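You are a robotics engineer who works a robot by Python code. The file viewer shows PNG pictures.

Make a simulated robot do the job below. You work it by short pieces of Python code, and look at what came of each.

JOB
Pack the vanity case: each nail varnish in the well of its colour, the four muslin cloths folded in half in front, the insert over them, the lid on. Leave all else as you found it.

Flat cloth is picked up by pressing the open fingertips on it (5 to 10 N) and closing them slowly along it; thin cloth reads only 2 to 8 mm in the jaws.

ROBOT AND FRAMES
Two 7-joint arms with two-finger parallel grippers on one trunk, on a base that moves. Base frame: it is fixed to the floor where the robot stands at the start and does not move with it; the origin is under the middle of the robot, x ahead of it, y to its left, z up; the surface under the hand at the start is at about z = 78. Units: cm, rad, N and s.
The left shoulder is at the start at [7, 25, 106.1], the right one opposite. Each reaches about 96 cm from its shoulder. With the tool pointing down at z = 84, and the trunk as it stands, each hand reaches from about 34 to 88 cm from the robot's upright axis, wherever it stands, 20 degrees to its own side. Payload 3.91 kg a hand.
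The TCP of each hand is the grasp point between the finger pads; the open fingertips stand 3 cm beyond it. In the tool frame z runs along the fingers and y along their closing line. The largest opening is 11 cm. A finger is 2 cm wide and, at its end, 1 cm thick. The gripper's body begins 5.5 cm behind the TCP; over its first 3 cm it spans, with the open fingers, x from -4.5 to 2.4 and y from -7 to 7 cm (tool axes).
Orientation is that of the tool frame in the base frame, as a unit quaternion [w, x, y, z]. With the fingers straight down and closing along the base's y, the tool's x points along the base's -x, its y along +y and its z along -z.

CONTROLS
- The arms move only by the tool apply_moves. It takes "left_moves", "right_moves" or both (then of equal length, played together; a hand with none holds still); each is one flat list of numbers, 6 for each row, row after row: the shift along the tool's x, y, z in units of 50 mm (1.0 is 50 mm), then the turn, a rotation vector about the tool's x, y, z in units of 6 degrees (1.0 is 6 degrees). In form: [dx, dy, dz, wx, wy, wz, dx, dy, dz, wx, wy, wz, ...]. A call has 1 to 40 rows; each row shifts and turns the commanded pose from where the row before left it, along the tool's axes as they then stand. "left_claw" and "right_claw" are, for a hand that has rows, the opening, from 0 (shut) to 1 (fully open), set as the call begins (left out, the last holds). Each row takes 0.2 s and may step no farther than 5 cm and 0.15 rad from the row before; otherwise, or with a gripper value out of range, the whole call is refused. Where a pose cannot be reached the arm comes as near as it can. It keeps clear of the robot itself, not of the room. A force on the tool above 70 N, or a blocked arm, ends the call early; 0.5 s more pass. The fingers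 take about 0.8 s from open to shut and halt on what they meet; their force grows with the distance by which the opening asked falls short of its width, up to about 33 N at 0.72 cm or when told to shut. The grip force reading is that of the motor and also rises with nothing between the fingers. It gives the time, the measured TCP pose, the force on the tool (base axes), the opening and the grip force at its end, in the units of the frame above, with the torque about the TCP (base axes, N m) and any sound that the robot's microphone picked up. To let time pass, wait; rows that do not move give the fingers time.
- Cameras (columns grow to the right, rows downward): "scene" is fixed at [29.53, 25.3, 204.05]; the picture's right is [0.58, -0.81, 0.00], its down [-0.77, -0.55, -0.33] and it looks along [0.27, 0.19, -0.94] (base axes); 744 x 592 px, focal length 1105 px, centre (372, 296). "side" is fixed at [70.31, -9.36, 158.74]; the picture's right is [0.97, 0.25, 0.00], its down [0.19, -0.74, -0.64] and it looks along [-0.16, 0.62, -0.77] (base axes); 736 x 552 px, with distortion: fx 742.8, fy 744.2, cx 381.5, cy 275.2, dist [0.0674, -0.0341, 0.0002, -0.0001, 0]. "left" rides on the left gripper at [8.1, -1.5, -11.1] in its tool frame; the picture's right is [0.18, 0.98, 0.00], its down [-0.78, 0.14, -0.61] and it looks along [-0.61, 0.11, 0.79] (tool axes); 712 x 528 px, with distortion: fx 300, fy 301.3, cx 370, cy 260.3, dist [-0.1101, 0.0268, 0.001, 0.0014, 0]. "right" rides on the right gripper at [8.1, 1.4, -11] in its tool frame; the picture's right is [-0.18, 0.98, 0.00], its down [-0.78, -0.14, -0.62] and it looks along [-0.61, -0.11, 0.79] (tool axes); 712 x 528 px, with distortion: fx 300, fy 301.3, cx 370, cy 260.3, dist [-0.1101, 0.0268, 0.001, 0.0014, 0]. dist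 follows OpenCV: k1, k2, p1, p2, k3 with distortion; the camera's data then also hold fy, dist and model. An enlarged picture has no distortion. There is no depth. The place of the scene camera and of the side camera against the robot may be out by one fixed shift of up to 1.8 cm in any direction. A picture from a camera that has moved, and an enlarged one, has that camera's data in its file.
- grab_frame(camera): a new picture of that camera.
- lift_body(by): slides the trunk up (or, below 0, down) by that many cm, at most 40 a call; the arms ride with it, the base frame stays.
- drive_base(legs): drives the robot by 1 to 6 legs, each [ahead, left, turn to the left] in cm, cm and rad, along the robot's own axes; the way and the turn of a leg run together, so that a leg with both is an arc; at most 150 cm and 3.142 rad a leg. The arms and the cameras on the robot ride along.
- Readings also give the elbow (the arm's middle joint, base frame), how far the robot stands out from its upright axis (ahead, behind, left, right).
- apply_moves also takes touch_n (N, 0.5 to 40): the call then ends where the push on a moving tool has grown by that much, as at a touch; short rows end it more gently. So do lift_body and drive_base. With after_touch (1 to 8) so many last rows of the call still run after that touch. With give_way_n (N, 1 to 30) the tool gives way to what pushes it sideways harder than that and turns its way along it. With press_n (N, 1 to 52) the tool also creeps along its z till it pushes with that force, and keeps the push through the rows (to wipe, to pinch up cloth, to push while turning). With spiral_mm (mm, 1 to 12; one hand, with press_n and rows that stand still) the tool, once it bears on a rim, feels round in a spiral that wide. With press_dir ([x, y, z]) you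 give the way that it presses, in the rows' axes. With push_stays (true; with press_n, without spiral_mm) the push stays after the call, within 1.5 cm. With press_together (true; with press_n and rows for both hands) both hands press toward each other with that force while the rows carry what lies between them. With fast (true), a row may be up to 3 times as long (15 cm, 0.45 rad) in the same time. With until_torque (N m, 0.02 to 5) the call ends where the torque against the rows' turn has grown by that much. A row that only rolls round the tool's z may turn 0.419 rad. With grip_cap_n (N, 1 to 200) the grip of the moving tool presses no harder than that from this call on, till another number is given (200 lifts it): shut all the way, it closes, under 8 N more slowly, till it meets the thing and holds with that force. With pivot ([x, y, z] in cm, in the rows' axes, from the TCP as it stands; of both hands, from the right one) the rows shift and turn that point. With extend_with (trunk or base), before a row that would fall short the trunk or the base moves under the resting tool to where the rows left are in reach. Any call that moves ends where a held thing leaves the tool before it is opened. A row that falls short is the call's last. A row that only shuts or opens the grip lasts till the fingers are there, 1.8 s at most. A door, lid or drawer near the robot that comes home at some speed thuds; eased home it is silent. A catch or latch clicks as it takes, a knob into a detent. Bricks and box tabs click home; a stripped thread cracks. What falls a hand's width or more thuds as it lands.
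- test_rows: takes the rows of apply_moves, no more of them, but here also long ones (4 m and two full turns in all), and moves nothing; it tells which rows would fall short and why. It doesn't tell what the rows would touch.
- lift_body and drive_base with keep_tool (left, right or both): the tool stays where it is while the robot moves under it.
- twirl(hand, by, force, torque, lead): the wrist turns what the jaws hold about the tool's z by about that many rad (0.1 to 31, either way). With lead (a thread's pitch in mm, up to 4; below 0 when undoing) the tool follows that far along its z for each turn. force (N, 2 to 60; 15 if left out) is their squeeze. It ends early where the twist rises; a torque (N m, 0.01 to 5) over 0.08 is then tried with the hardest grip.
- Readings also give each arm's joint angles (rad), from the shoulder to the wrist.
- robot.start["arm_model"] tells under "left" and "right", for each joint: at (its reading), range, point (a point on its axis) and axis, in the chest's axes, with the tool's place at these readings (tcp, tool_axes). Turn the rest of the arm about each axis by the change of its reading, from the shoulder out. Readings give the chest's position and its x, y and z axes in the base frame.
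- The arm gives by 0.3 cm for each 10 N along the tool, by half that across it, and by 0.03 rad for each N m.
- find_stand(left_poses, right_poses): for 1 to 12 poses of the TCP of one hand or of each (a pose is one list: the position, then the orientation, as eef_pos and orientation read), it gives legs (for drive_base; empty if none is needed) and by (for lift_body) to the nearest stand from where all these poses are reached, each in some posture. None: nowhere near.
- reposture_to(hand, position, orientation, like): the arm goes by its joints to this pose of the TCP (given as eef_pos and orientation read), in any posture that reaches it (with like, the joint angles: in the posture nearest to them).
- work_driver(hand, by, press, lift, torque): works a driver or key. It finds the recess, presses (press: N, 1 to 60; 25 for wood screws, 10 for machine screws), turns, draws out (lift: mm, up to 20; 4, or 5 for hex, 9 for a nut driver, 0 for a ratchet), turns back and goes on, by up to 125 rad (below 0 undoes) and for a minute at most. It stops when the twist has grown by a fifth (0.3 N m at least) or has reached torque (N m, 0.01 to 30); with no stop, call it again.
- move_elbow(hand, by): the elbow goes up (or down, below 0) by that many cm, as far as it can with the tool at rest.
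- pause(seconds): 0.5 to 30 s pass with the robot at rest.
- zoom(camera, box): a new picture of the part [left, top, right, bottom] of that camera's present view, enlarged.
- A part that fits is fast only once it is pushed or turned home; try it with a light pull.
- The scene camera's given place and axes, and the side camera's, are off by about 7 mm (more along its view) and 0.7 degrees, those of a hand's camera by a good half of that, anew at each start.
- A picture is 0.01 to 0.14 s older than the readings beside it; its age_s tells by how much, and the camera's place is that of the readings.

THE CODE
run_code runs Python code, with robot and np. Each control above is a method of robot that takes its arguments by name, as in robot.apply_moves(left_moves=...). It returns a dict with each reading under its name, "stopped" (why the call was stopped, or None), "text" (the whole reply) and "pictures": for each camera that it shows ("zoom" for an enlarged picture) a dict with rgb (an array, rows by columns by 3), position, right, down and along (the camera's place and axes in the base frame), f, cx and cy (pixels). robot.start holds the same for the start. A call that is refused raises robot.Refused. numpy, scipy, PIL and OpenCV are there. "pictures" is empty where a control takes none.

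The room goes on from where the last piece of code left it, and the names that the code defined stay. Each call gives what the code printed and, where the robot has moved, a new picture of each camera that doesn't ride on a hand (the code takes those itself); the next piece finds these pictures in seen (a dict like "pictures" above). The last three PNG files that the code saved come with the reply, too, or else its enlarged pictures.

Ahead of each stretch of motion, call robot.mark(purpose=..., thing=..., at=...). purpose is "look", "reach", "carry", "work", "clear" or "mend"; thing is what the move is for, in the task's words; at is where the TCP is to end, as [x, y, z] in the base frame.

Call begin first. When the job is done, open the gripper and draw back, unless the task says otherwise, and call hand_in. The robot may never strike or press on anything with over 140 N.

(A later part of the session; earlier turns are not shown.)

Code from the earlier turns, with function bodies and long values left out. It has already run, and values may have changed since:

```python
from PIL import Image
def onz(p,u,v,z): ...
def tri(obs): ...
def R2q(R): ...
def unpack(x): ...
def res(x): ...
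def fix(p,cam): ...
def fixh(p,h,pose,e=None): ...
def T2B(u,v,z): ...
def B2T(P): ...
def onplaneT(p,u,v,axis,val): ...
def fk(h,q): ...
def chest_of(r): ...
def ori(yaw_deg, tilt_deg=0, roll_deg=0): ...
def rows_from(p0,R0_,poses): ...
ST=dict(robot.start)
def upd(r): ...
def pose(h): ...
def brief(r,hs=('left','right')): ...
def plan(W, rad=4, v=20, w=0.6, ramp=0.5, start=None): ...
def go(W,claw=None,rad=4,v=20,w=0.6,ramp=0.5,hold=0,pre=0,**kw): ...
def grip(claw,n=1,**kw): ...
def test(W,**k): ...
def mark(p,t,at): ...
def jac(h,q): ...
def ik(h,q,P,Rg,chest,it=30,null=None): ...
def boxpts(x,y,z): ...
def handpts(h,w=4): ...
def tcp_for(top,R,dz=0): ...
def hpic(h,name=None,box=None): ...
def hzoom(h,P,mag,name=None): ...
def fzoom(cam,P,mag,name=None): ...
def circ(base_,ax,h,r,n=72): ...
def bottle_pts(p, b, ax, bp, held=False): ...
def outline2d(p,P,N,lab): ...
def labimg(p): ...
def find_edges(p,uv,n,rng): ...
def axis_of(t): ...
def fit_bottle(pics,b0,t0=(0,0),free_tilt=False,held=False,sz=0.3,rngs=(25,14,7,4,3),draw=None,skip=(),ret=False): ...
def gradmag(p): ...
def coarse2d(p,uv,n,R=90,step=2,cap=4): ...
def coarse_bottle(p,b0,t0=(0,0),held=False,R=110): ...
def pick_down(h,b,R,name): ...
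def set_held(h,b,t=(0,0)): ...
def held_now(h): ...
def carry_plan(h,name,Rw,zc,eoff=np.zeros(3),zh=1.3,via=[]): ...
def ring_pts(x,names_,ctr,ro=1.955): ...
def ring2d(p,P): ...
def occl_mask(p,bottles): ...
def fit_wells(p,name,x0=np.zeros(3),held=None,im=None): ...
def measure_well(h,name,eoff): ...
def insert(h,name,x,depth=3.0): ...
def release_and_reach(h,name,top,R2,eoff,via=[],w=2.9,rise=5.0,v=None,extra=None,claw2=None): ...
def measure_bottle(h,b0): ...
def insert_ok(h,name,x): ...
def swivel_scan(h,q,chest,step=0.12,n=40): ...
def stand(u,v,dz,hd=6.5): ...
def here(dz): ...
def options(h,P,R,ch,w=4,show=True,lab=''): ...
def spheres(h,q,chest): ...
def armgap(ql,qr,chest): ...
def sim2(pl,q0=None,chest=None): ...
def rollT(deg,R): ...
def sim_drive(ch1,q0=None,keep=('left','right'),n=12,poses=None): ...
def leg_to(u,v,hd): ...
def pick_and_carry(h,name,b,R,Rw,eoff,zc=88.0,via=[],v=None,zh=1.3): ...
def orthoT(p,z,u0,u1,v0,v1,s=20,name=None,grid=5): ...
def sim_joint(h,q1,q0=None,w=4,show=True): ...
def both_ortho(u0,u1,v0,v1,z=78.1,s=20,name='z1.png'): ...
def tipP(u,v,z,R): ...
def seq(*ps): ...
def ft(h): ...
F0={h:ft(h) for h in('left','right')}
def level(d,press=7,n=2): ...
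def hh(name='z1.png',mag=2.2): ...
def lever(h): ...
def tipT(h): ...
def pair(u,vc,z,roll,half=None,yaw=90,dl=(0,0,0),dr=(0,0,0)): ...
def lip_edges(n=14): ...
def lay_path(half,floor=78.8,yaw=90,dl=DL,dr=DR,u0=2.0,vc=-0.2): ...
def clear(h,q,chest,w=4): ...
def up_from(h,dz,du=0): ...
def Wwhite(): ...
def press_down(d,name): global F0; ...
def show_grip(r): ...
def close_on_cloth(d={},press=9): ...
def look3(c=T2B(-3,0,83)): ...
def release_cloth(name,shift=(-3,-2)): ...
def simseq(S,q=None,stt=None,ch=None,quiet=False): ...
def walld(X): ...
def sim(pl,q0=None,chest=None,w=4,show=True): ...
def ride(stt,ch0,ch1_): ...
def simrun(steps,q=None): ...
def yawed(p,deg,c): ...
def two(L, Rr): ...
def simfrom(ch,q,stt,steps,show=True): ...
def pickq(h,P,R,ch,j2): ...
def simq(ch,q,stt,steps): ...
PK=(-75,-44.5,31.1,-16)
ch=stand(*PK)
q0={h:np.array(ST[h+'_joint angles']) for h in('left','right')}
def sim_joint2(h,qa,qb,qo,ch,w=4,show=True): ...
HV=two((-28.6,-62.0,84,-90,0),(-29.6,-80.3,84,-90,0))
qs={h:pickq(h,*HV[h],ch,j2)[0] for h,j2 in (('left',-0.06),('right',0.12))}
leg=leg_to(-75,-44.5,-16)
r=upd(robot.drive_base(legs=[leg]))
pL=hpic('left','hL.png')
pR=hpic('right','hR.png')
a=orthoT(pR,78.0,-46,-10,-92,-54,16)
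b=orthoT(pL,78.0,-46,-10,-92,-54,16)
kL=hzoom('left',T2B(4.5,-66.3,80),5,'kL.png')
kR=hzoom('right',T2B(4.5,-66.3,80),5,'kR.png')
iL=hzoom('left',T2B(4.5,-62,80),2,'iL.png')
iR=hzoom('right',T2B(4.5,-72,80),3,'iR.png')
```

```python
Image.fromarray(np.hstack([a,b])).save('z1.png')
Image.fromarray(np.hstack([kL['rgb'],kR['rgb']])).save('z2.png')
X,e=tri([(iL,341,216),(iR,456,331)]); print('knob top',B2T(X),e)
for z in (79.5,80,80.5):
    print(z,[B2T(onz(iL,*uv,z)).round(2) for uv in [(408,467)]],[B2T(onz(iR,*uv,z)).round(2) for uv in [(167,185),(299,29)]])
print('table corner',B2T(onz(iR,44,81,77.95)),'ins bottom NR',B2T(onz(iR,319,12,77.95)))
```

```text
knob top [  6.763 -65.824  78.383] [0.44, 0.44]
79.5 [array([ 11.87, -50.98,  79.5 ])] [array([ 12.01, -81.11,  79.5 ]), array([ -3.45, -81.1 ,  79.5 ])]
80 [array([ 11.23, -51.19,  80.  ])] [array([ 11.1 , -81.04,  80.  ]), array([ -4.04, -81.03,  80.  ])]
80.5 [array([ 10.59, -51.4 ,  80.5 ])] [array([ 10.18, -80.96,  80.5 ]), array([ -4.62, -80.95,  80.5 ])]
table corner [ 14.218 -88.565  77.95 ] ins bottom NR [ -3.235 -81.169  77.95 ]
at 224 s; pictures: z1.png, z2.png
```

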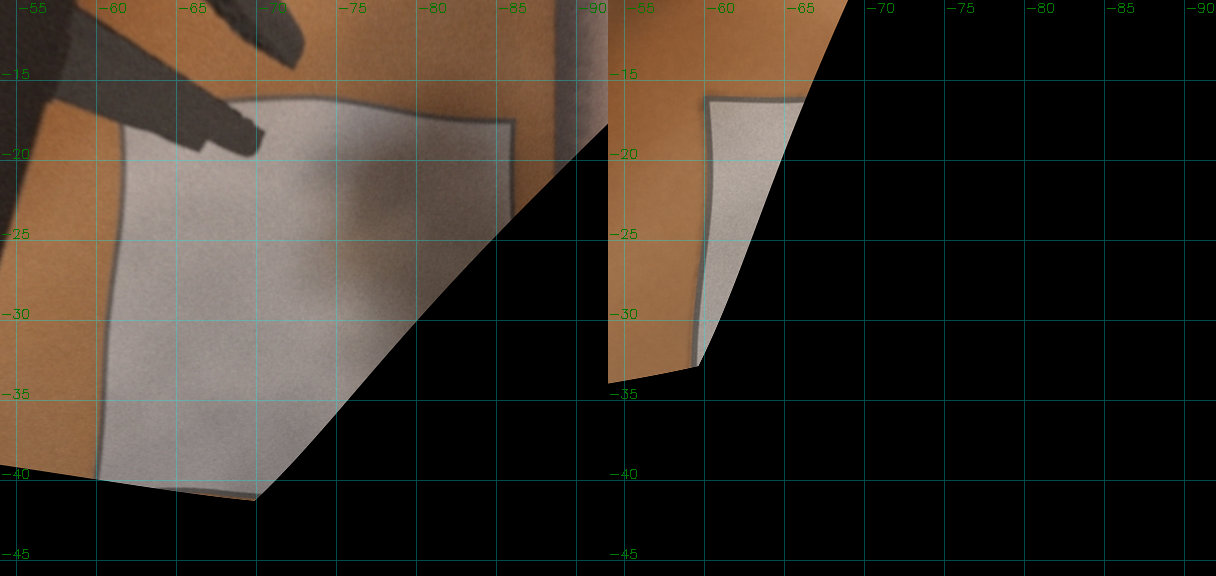

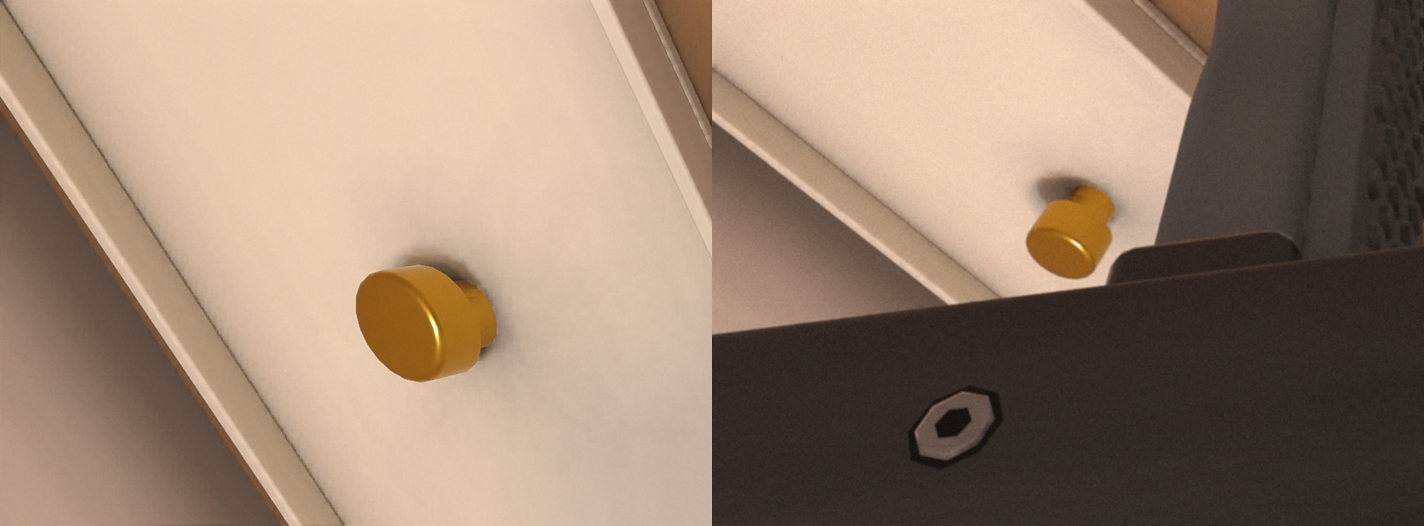

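```python
ch=chest_of(ST)
HV=two((-28.6,-61.3,83.5,-90,0),(-29.6,-80.6,83.5,-90,0))
qs={h:pickq(h,*HV[h],ch,j2)[0] for h,j2 in (('left',-0.06),('right',0.12))}; print(qs)
q0={h:np.array(ST[h+'_joint angles']) for h in('left','right')}
sim_joint2('right',q0['right'],qs['right'],q0['left'],ch,show=False); sim_joint2('left',q0['left'],qs['left'],qs['right'],ch,show=False)
mark('reach','grey muslin cloth',HV['right'][0])
r=upd(robot.reposture_to(hand='right',position=[float(x) for x in HV['right'][0]],orientation=R2q(HV['right'][1]),like=[float(x) for x in qs['right']])); brief(r)
gR1=hpic('right','hR.png')
```

```text
{'left': array([ 0.226, -0.068, -0.525,  1.58 ,  0.059, -1.808, -0.641]), 'right': array([ 0.319,  0.12 , -0.389,  1.525,  0.228, -1.777,  1.569])}
{'arm': 2.0, 'wrist': 2.0, 'hand': 3.2, 'low': 93.0} dev 0.3 lowest 83.5 gap 4.2
{'arm': 22.6, 'wrist': 21.9, 'hand': 22.5, 'low': 91.9} dev 0.6 lowest 83.5 gap 3.1
stopped: None t 228.2
  left T [-13.3  -55.27  92.92] F [0.3, -0.2, 0.1] w 1.84 g 0.0 elbowT [-44.  -28.4 100.2] q [0.346, 0.065, -0.342, 1.63, 0.122, -1.656, 1.765]
  right T [-29.58 -80.57  86.52] F [0.0, -0.3, -0.8] w 1.86 g 0.1 elbowT [-66.4 -79.2  99.7] q [0.305, 0.105, -0.363, 1.538, 0.204, -1.785, 1.545]
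at 228 s; pictures: scene, side, hR.png
```

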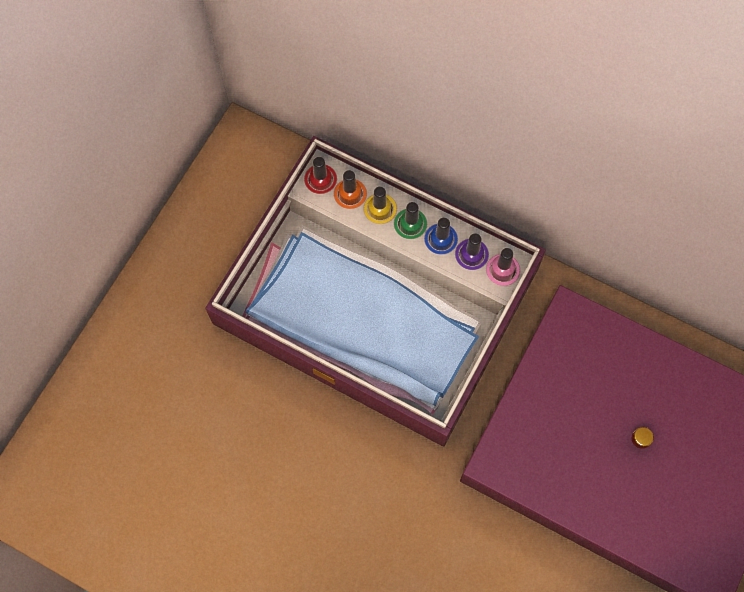

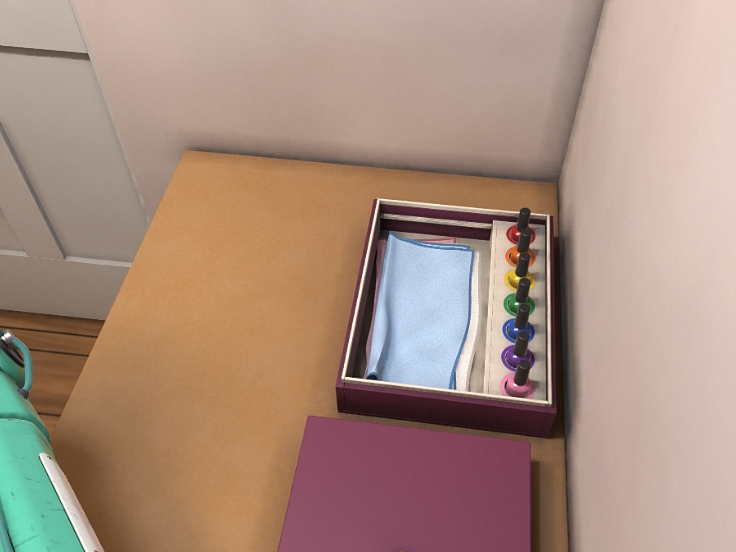

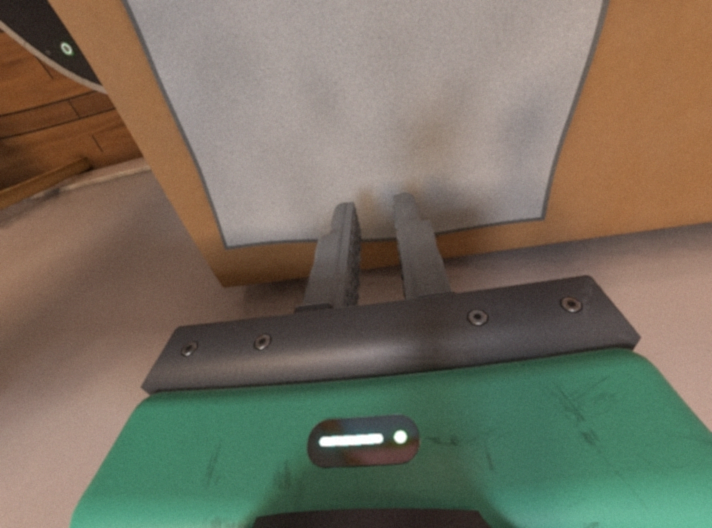

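```python
mark('reach','grey muslin cloth',HV['left'][0])
r=upd(robot.reposture_to(hand='left',position=[float(x) for x in HV['left'][0]],orientation=R2q(HV['left'][1]),like=[float(x) for x in qs['left']])); brief(r)
gL1=hpic('left'); gR1=hpic('right')
Image.fromarray(np.hstack([gL1['rgb'],gR1['rgb']])).save('z2.png')
a=orthoT(gL1,78.0,-46,-12,-90,-54,19); b=orthoT(gR1,78.0,-46,-12,-90,-54,19)
Image.fromarray(np.hstack([a,b])).save('z1.png')
```

```text
stopped: None t 232.1
  left T [-28.6  -61.31  86.44] F [0.1, 0.3, 0.0] w 1.84 g 0.1 elbowT [-50.3 -31.7  98.7] q [0.23, -0.061, -0.543, 1.585, 0.065, -1.81, -0.625]
  right T [-29.6  -80.59  86.51] F [0.0, -0.1, -0.1] w 1.86 g 0.2 elbowT [-66.4 -79.2  99.7] q [0.307, 0.105, -0.363, 1.538, 0.204, -1.785, 1.545]
at 232 s; pictures: scene, side, z2.png, z1.png
```

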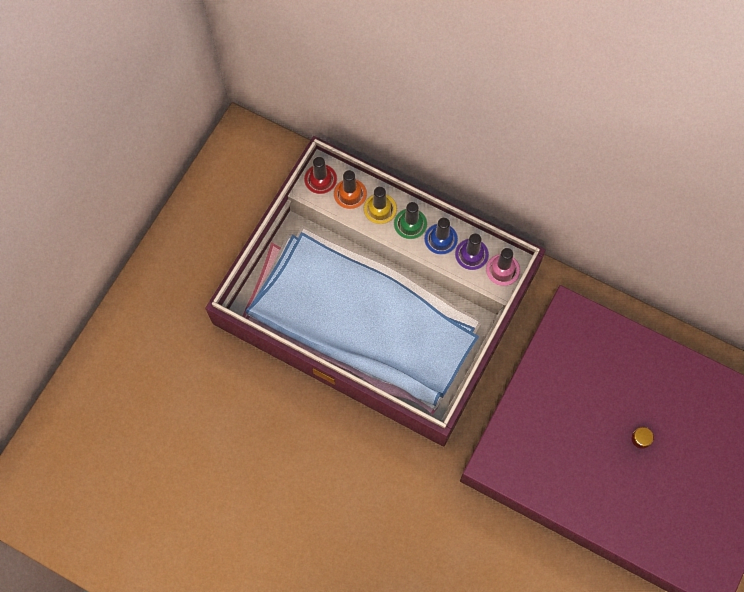

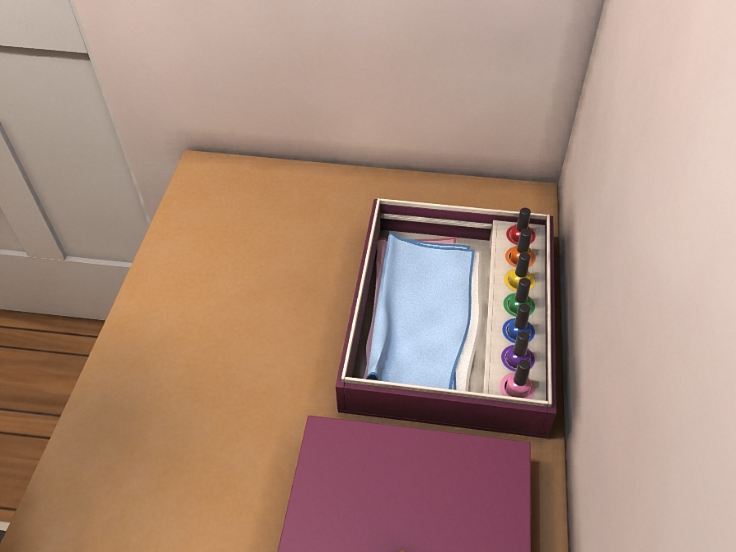

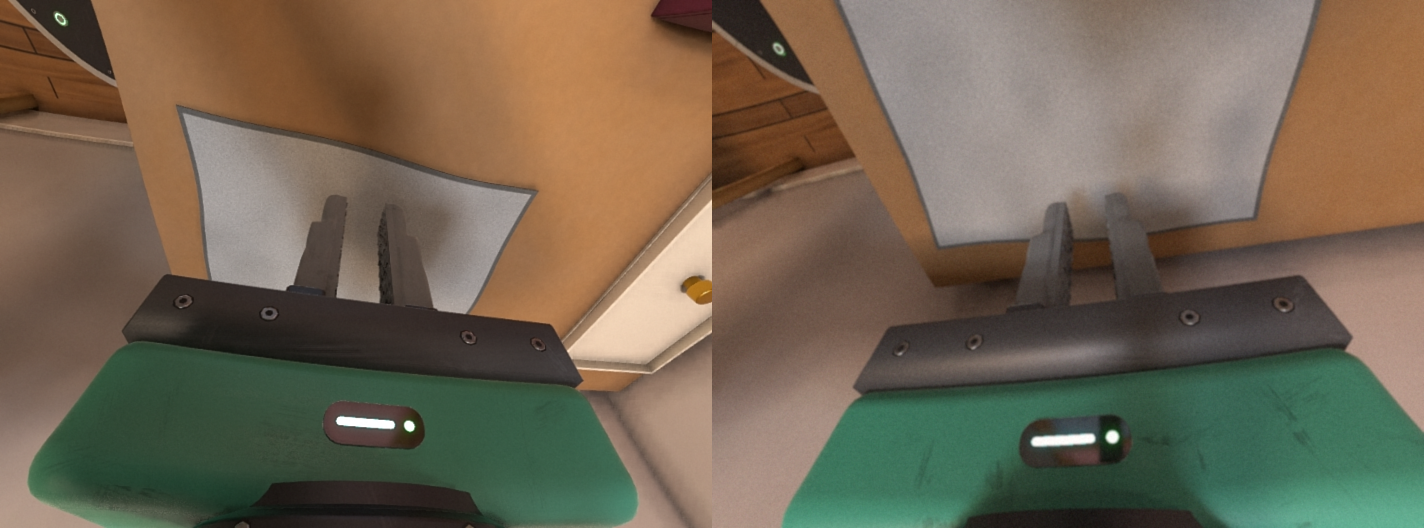

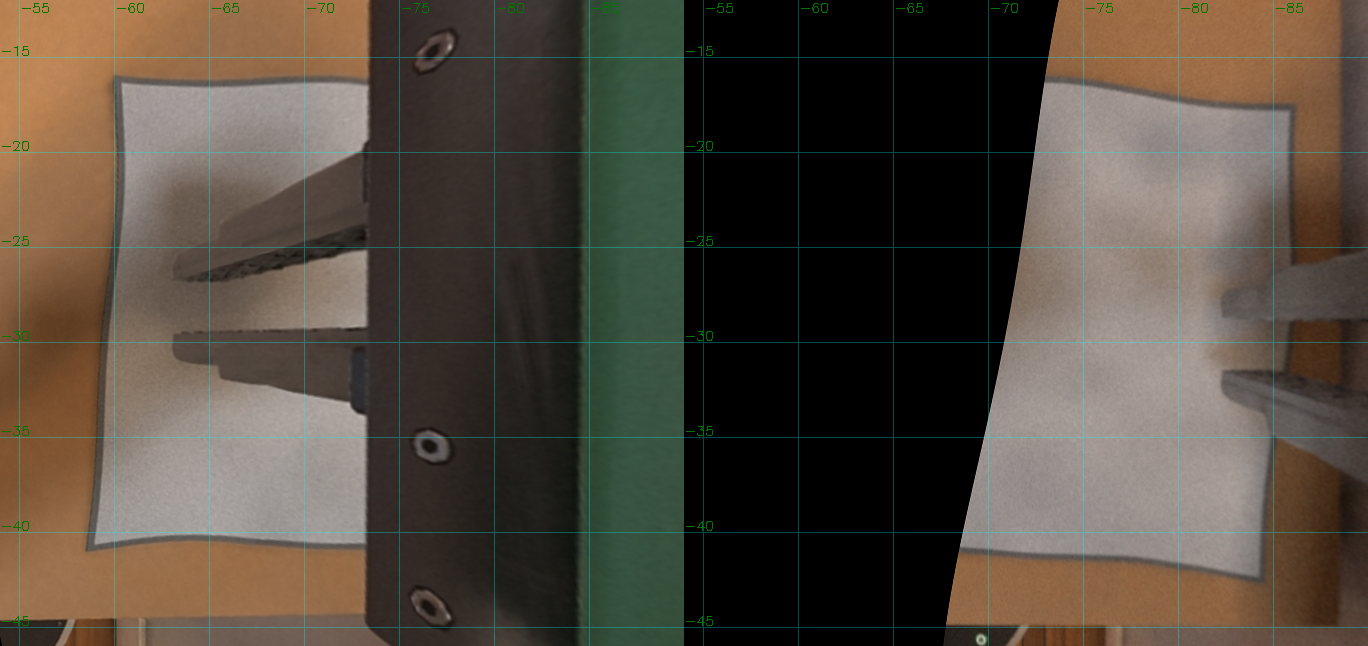

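```python
G=two((-28.25,-61.4,79.3,-93.5,-0.4),(-29.45,-81.5,79.3,-93.5,0.1))
pl=plan(seq(G),v=9); sim(pl); sim2(pl)
mark('reach','grey muslin cloth',G['left'][0])
r=go(seq(G),claw={'left':4.6,'right':4.6},v=7,hold=2); brief(r)
gL2=hpic('left'); gR2=hpic('right')
Image.fromarray(np.hstack([gL2['rgb'],gR2['rgb']])).save('z2.png')
a=orthoT(gL2,78.0,-46,-12,-90,-54,19); b=orthoT(gR2,78.0,-46,-12,-90,-54,19)
Image.fromarray(np.hstack([a,b])).save('z1.png')
```

```text
l e0.000 arm 22.5 wrist 21.8 hand 22.3 low 92.0 elb [-50. -32.  99.] J2min -0.06 J3 0.55 J4 1.47..1.57 J6 1.80 J7 0.68
r e0.000 arm 2.4 wrist 1.1 hand 2.2 low 92.7 elb [-66. -79. 100.] J2min 0.09 J3 0.36 J4 1.42..1.52 J6 1.77 J7 1.57
arm gap min 3.1 end 3.9
stopped: None t 233.9
  left T [-28.21 -61.36  82.3 ] F [0.1, 0.3, 0.1] w 4.64 g 0.1 elbowT [-49.9 -31.2  98.7] q [0.232, -0.044, -0.555, 1.48, 0.091, -1.698, -0.679]
  right T [-29.42 -81.55  82.33] F [0.1, 0.0, -0.5] w 4.64 g 0.0 elbowT [-66.6 -78.7  99.5] q [0.295, 0.094, -0.34, 1.429, 0.185, -1.672, 1.566]
at 234 s; pictures: scene, side, z2.png, z1.png
```

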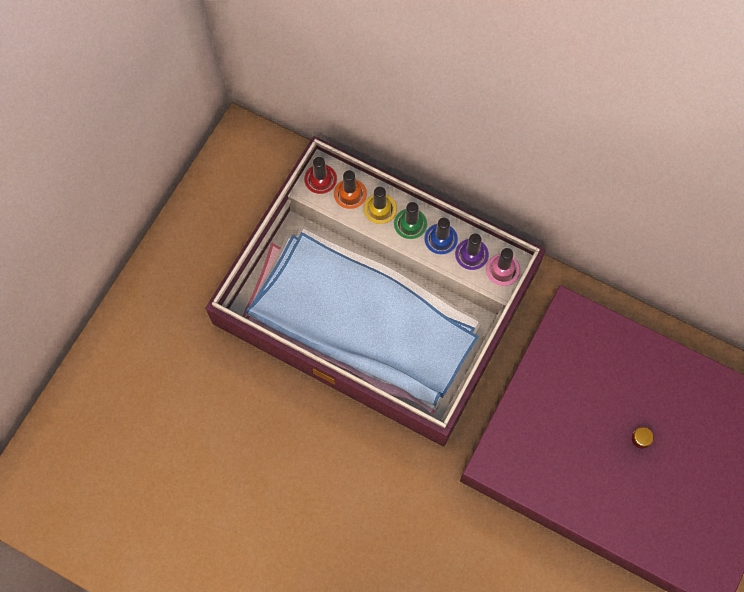

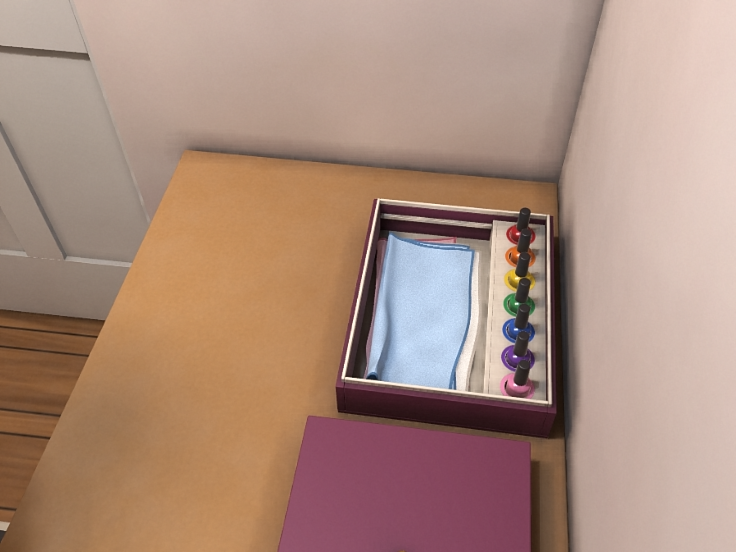

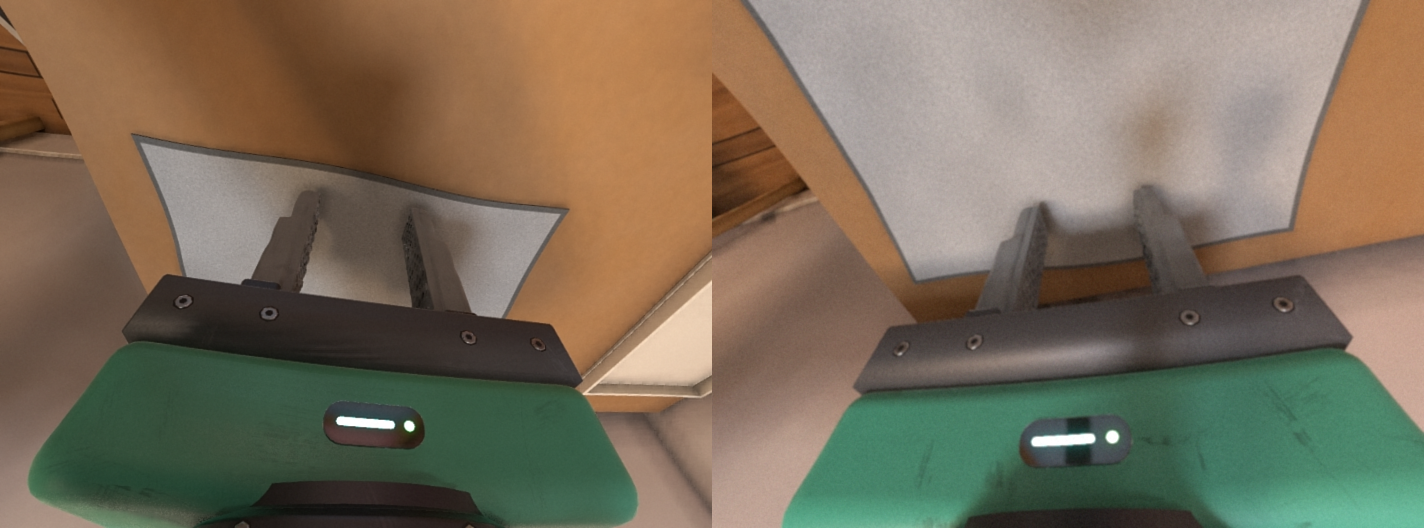

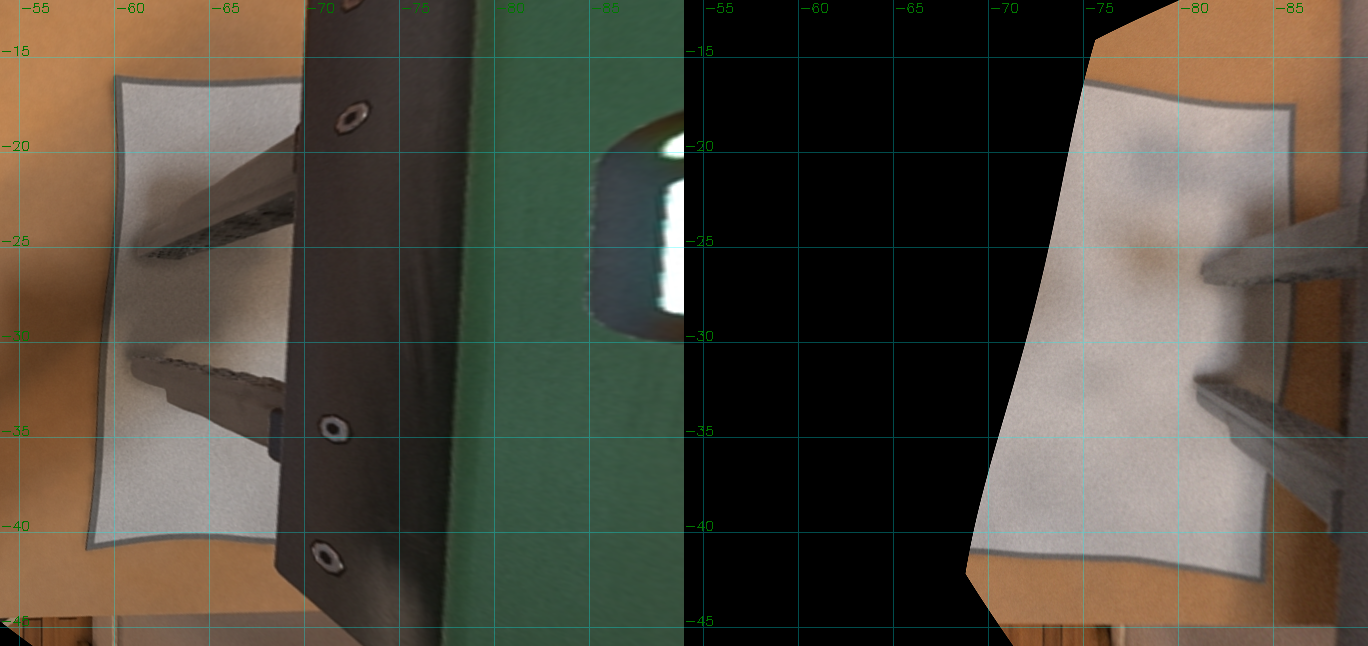

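```python
press_down({'left':(0.0,0),'right':(-0.08,0)},'grey')
```

```text
235.1 None [(array([-28.28, -61.35,  77.88]), (1.14, 9.7)), (array([-29.48, -81.55,  78.08]), (-2.15, 8.4))]
at 235 s; pictures: scene, side
```

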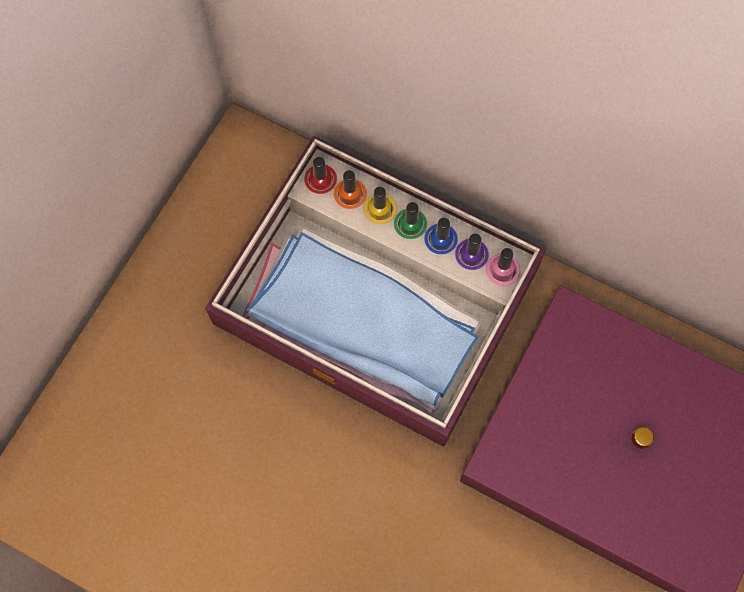

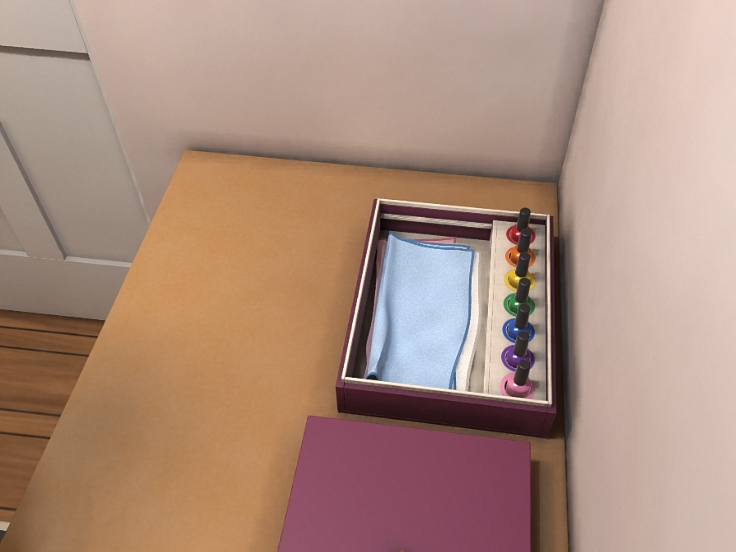

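```python
r=level({'left':-0.0045,'right':0.0075},press=8); print(r['t'],r['stopped'],[(tipT(h).round(2),lever(h)) for h in F0])
```

```text
235.9 None [(array([-28.27, -61.35,  77.88]), (1.24, 8.0)), (array([-29.47, -81.55,  78.07]), (0.53, 7.2))]
at 236 s; pictures: scene, side
```

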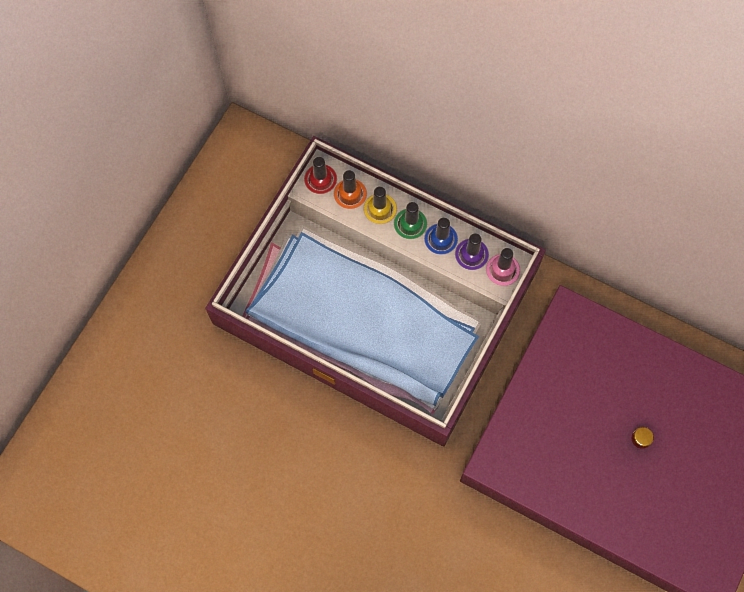

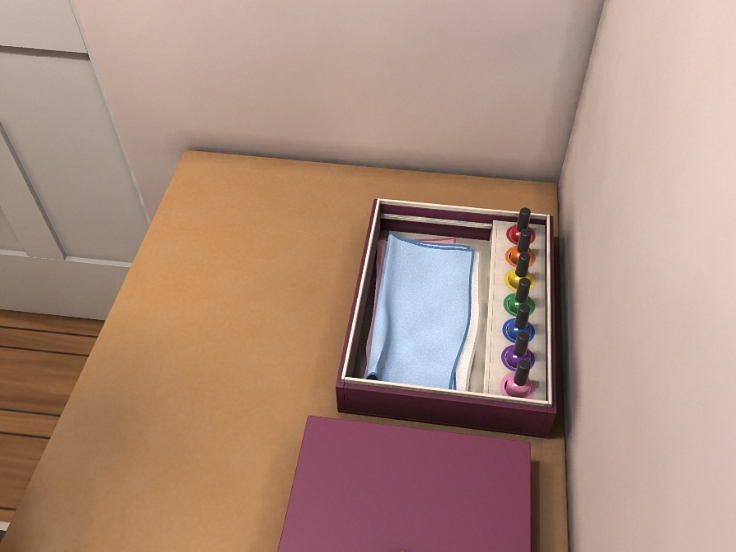

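```python
r=close_on_cloth({'left':-0.0055,'right':0.0})
gL3=hpic('left'); gR3=hpic('right')
Image.fromarray(np.hstack([gL3['rgb'],gR3['rgb']])).save('z2.png')
a=orthoT(gL3,78.0,-46,-12,-90,-54,19); b=orthoT(gR3,78.0,-46,-12,-90,-54,19)
Image.fromarray(np.hstack([a,b])).save('z1.png')
```

```text
237.0 None [(0.27, 10.9, (-0.15, 8.5), 80.9), (0.24, 11.3, (-0.53, 9.0), 81.08)]
at 237 s; pictures: scene, side, z2.png, z1.png
```

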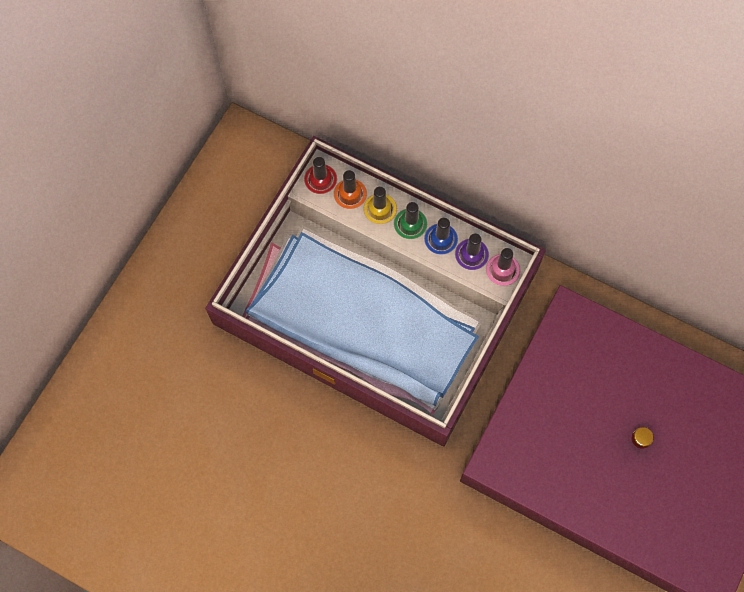

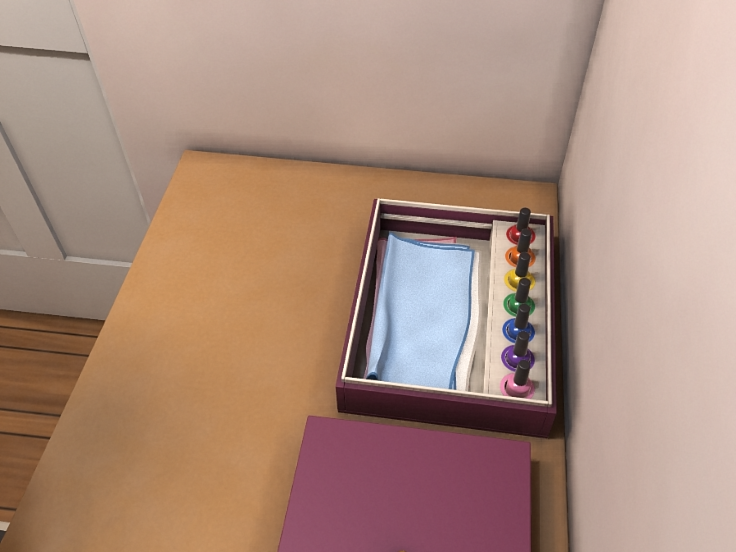

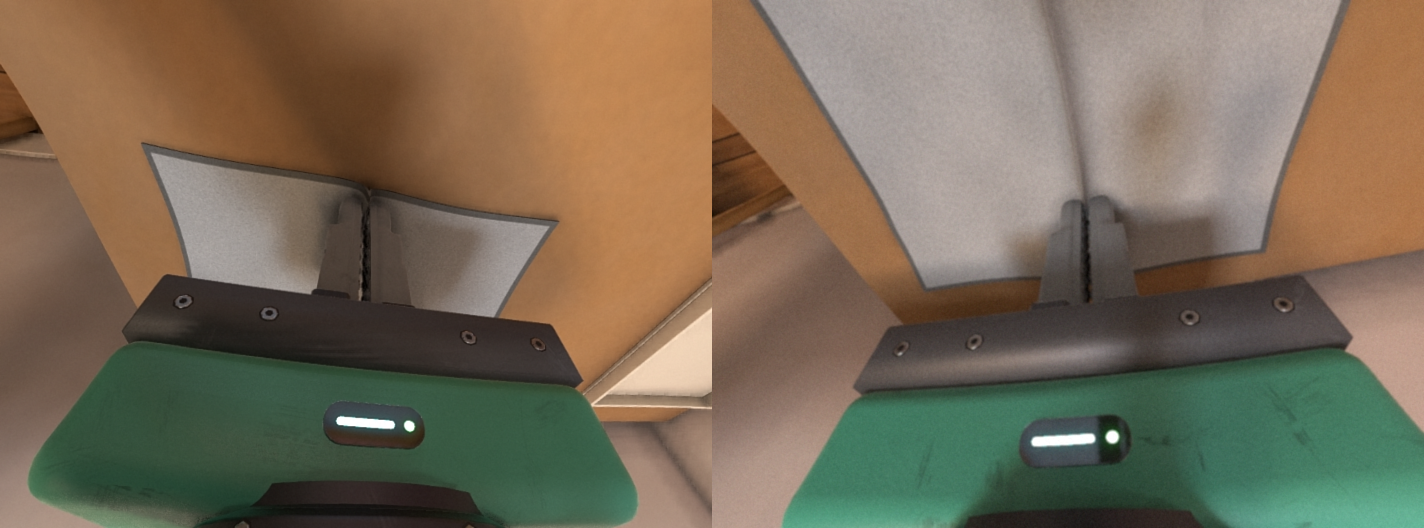

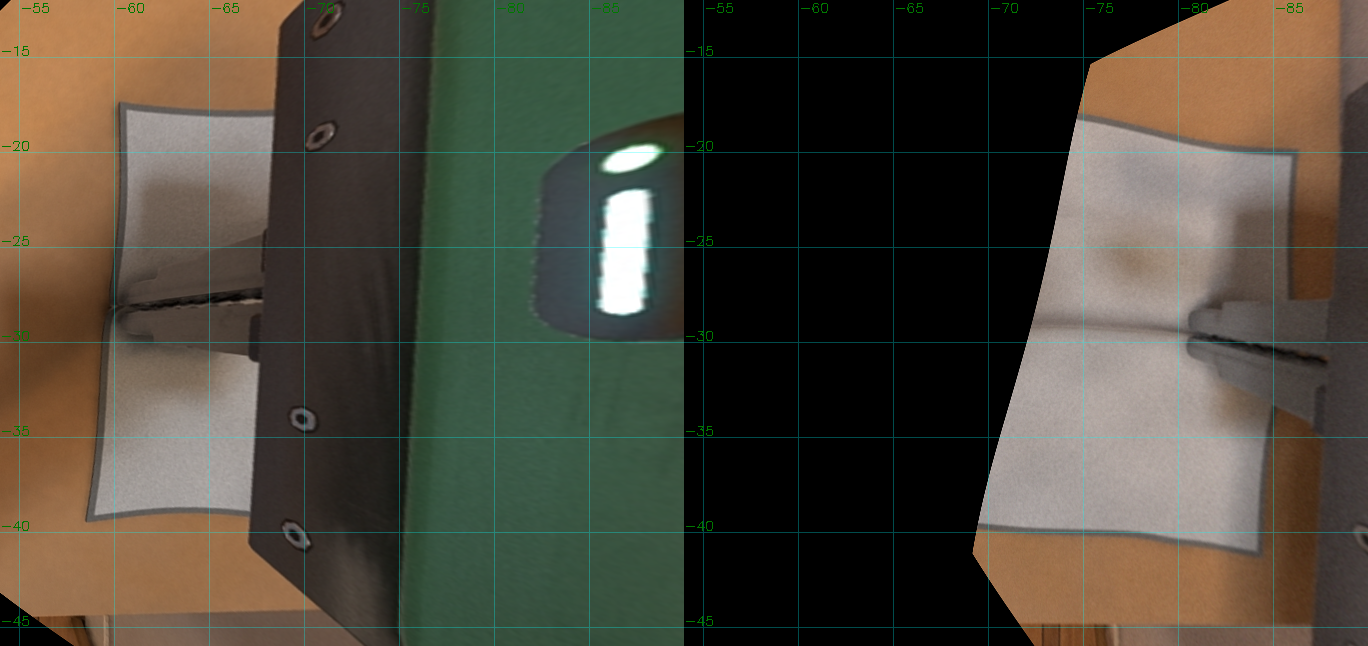

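```python
tl,tr=tipT('left'),tipT('right'); HALF=np.linalg.norm((tl-tr)[:2])/2-0.03; print(HALF)
c0=(tl+tr)/2
def pairy(u,vc,z,roll,yawd,dl=(0,0,0),dr=(0,0,0)): return yawed(pair(u,vc,z,roll,HALF,-90,dl,dr),yawd,(u,vc))
UP={h:up_from(h,3) for h in('left','right')}
LIFT=[UP,pairy(c0[0]+0.5,c0[1]+0.8,90.5,17,-3.4,(0,0,-0.1),(0,0,0.1)),pairy(-21,c0[1]+2.5,97,24,-6,(0,0,-0.1),(0,0,0.1))]
for LY in [(-70.7,-20,31.1,22),(-70.7,-22,31.1,22),(-70.7,-20,31.1,19)]:
  simrun([('lift',LIFT),('drive',LY),
        ('lay',[pair(-8,-2,98,20,HALF,-90),pair(2.3,1,97.8,15,HALF,-90),pair(2.3,1,93,15,HALF,-90)]),
        ('lay2',[pair(3.1,1,91.7,14,HALF,-90),pair(0.6,1,89.7,15,HALF,-90),pair(-3.2,1,85.6,17,HALF,-90),pair(-7.4,1,82.6,16,HALF,-90)])])
pl=test(seq(*LIFT),v=12,rad=2.5)
```

```text
10.012417385698125
lift
l e0.000 arm 22.6 wrist 21.9 hand 22.3 low 91.7 elb [-44. -29. 100.] J2min -0.04 J3 0.66 J4 1.45..1.86 J6 1.84 J7 0.71
r e0.000 arm 2.5 wrist 1.2 hand 2.2 low 92.0 elb [-64. -77. 100.] J2min 0.04 J3 0.34 J4 1.40..1.81 J6 1.71 J7 1.66
arm gap min 3.9 end 3.9
drive (-70.7, -20, 31.1, 22) [array([-20.,   2., 100.]), array([ -9., -15., 100.])] [np.float64(11.0), np.float64(25.7)]
lay
l e0.000 arm 5.3 wrist 12.5 hand 7.5 low 93.7 elb [-40.  14. 113.] J2min 0.03 J3 0.61 J4 0.87..1.85 J6 1.83 J7 1.45
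r e0.000 arm 13.2 wrist 12.7 hand 8.1 low 93.5 elb [-34. -28. 108.] J2min -0.18 J3 0.33 J4 1.10..1.78 J6 1.79 J7 2.11
arm gap min 3.1 end 3.8
lay2
l e0.000 arm 6.0 wrist 12.5 hand 7.5 low 98.0 elb [-50.  16. 105.] J2min 0.02 J3 0.56 J4 0.83..1.15 J6 1.38 J7 1.46
r e0.000 arm 12.8 wrist 12.3 hand 7.8 low 94.8 elb [-44. -30. 102.] J2min -0.18 J3 0.31 J4 1.07..1.26 J6 1.56 J7 2.19
arm gap min 3.8 end 3.8
lift
l e0.000 arm 22.6 wrist 21.9 hand 22.3 low 91.7 elb [-44. -29. 100.] J2min -0.04 J3 0.66 J4 1.45..1.86 J6 1.84 J7 0.71
r e0.000 arm 2.5 wrist 1.2 hand 2.2 low 92.0 elb [-64. -77. 100.] J2min 0.04 J3 0.34 J4 1.40..1.81 J6 1.71 J7 1.66
arm gap min 3.9 end 3.9
drive (-70.7, -22, 31.1, 22) [array([-20.,  -0., 100.]), array([ -9., -17., 100.])] [np.float64(13.0), np.float64(25.7)]
lay
l e0.000 arm 6.3 wrist 12.5 hand 7.5 low 93.7 elb [-40.  13. 113.] J2min 0.05 J3 0.60 J4 0.86..1.85 J6 1.83 J7 1.48
r e0.000 arm 13.2 wrist 12.6 hand 8.1 low 93.5 elb [-34. -29. 109.] J2min -0.21 J3 0.34 J4 1.05..1.77 J6 1.78 J7 2.14
arm gap min 3.1 end 3.8
lay2
l e0.000 arm 7.1 wrist 12.5 hand 7.5 low 98.2 elb [-50.  15. 105.] J2min 0.04 J3 0.55 J4 0.82..1.14 J6 1.37 J7 1.49
r e0.000 arm 12.8 wrist 12.2 hand 7.8 low 95.4 elb [-43. -31. 102.] J2min -0.21 J3 0.32 J4 1.01..1.21 J6 1.54 J7 2.21
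arm gap min 3.8 end 3.8
lift
l e0.000 arm 22.6 wrist 21.9 hand 22.3 low 91.7 elb [-44. -29. 100.] J2min -0.04 J3 0.66 J4 1.45..1.86 J6 1.84 J7 0.71
r e0.000 arm 2.5 wrist 1.2 hand 2.2 low 92.0 elb [-64. -77. 100.] J2min 0.04 J3 0.34 J4 1.40..1.81 J6 1.71 J7 1.66
arm gap min 3.9 end 3.9
drive (-70.7, -20, 31.1, 19) [array([-19.,  -1., 100.]), array([ -9., -18., 100.])] [np.float64(11.8), np.float64(25.8)]
lay
l e0.000 arm 4.8 wrist 12.5 hand 7.5 low 93.7 elb [-40.  15. 112.] J2min 0.08 J3 0.60 J4 0.95..1.85 J6 1.83 J7 1.44
r e0.000 arm 13.2 wrist 12.7 hand 8.1 low 93.5 elb [-35. -28. 109.] J2min -0.22 J3 0.36 J4 1.03..1.77 J6 1.77 J7 2.11
arm gap min 3.3 end 3.8
lay2
l e0.000 arm 5.4 wrist 12.5 hand 7.5 low 97.4 elb [-50.  17. 104.] J2min 0.09 J3 0.53 J4 0.92..1.21 J6 1.41 J7 1.44
r e0.000 arm 12.8 wrist 12.3 hand 7.8 low 95.5 elb [-44. -30. 102.] J2min -0.22 J3 0.34 J4 1.00..1.20 J6 1.53 J7 2.19
arm gap min 3.8 end 3.8
12 rows: every row is in reach
at 237 s; pictures: scene, side
```

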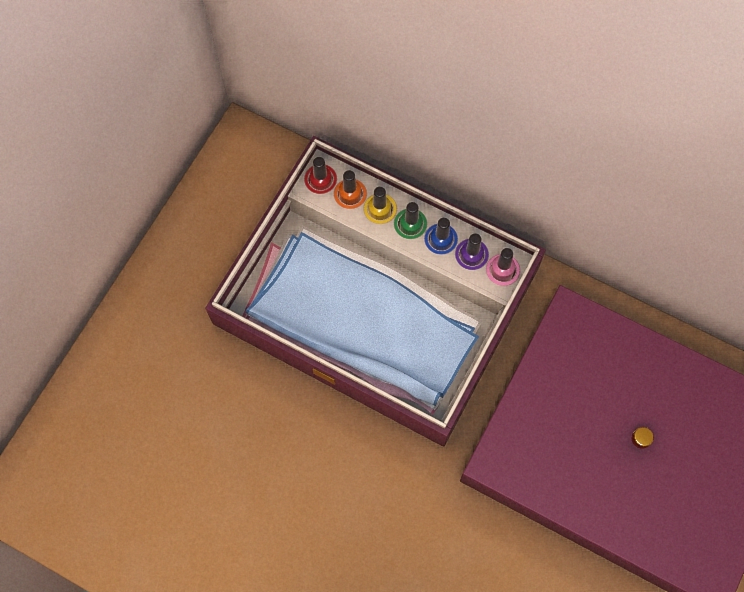

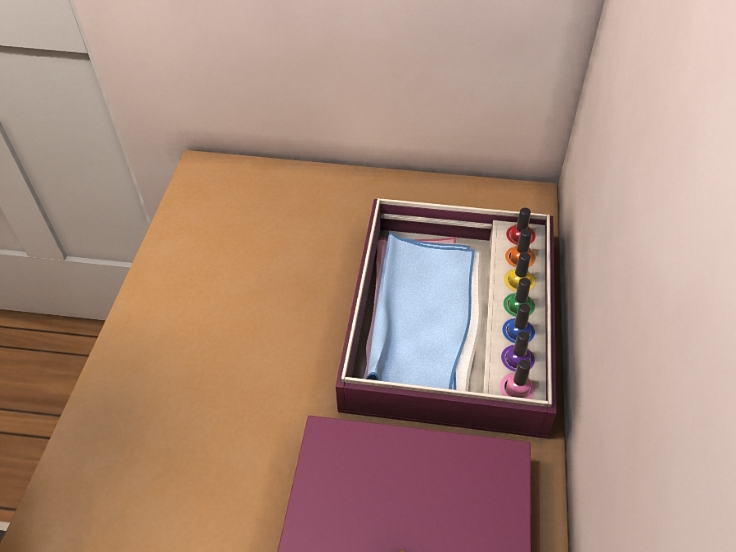

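```python
LIFT[2]=pairy(-20.5,c0[1]+2.5,97.4,24,-6,(0,0,-0.1),(0,0,0.1))
mark('work','grey muslin cloth',LIFT[2]['left'][0])
r=go(seq(*LIFT),v=[7,11,13],rad=2.5,pre=1,grip_cap_n=200); brief(r)
gL4=hpic('left'); gR4=hpic('right')
Image.fromarray(np.hstack([gL4['rgb'],gR4['rgb']])).save('z2.png')
```

```text
stopped: None t 240.7
  left T [-20.69 -58.86  99.69] F [0.1, -1.2, -0.1] w 0.27 g 11.4 elbowT [-43.7 -28.5 100.3] q [0.36, 0.077, -0.618, 1.862, -0.063, -1.847, -0.705]
  right T [-22.66 -78.8   99.83] F [0.0, 1.0, -0.3] w 0.24 g 10.9 elbowT [-63.3 -77.  100.3] q [0.36, 0.026, -0.321, 1.777, 0.119, -1.695, 1.649]
at 241 s; pictures: scene, side, z2.png
```

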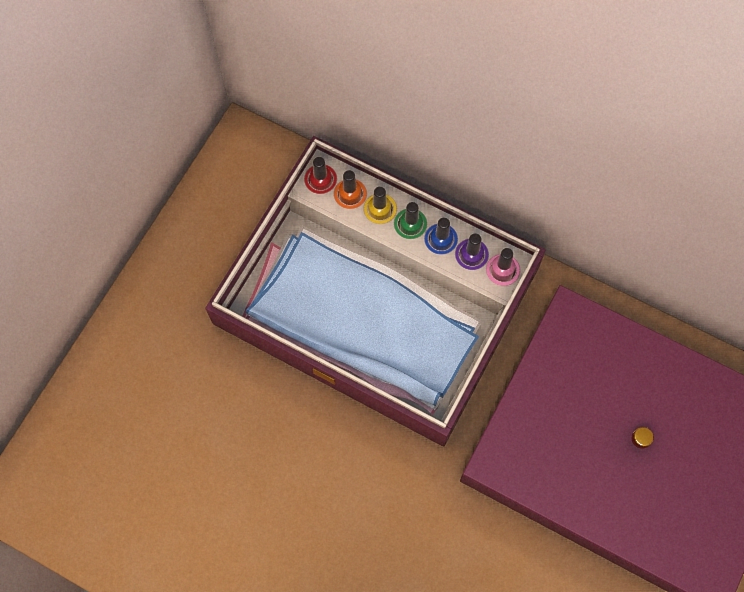

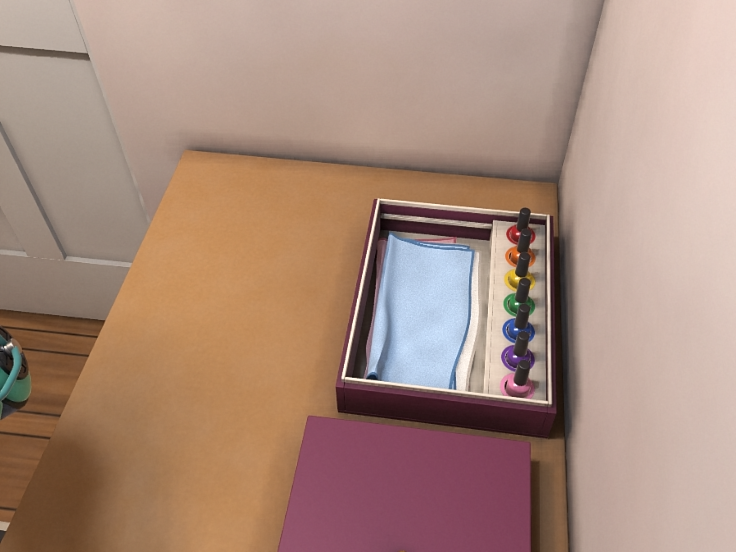

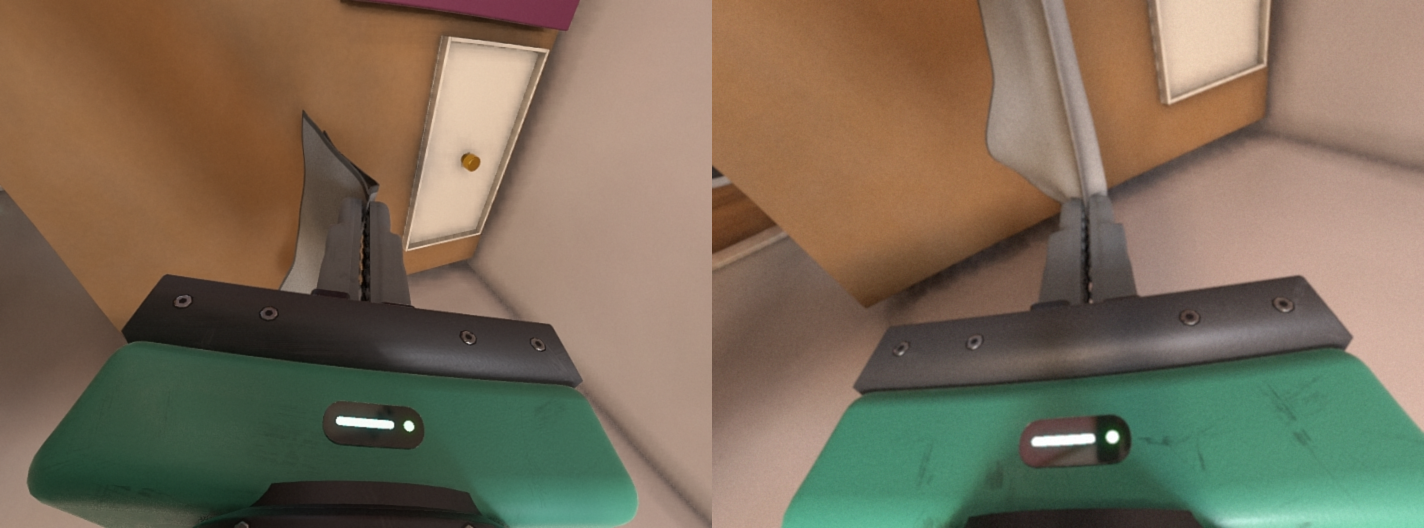

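```python
iL2=hzoom('left',T2B(4.5,-65,79.5),2.1,'iL2.png'); kL2=hzoom('left',T2B(4.5,-65.5,80),6,'kL2.png')
iR2=hzoom('right',T2B(4.5,-79,79.5),4,'iR2.png')
```

```text
at 241 s; pictures: iL2.png, kL2.png, iR2.png
```

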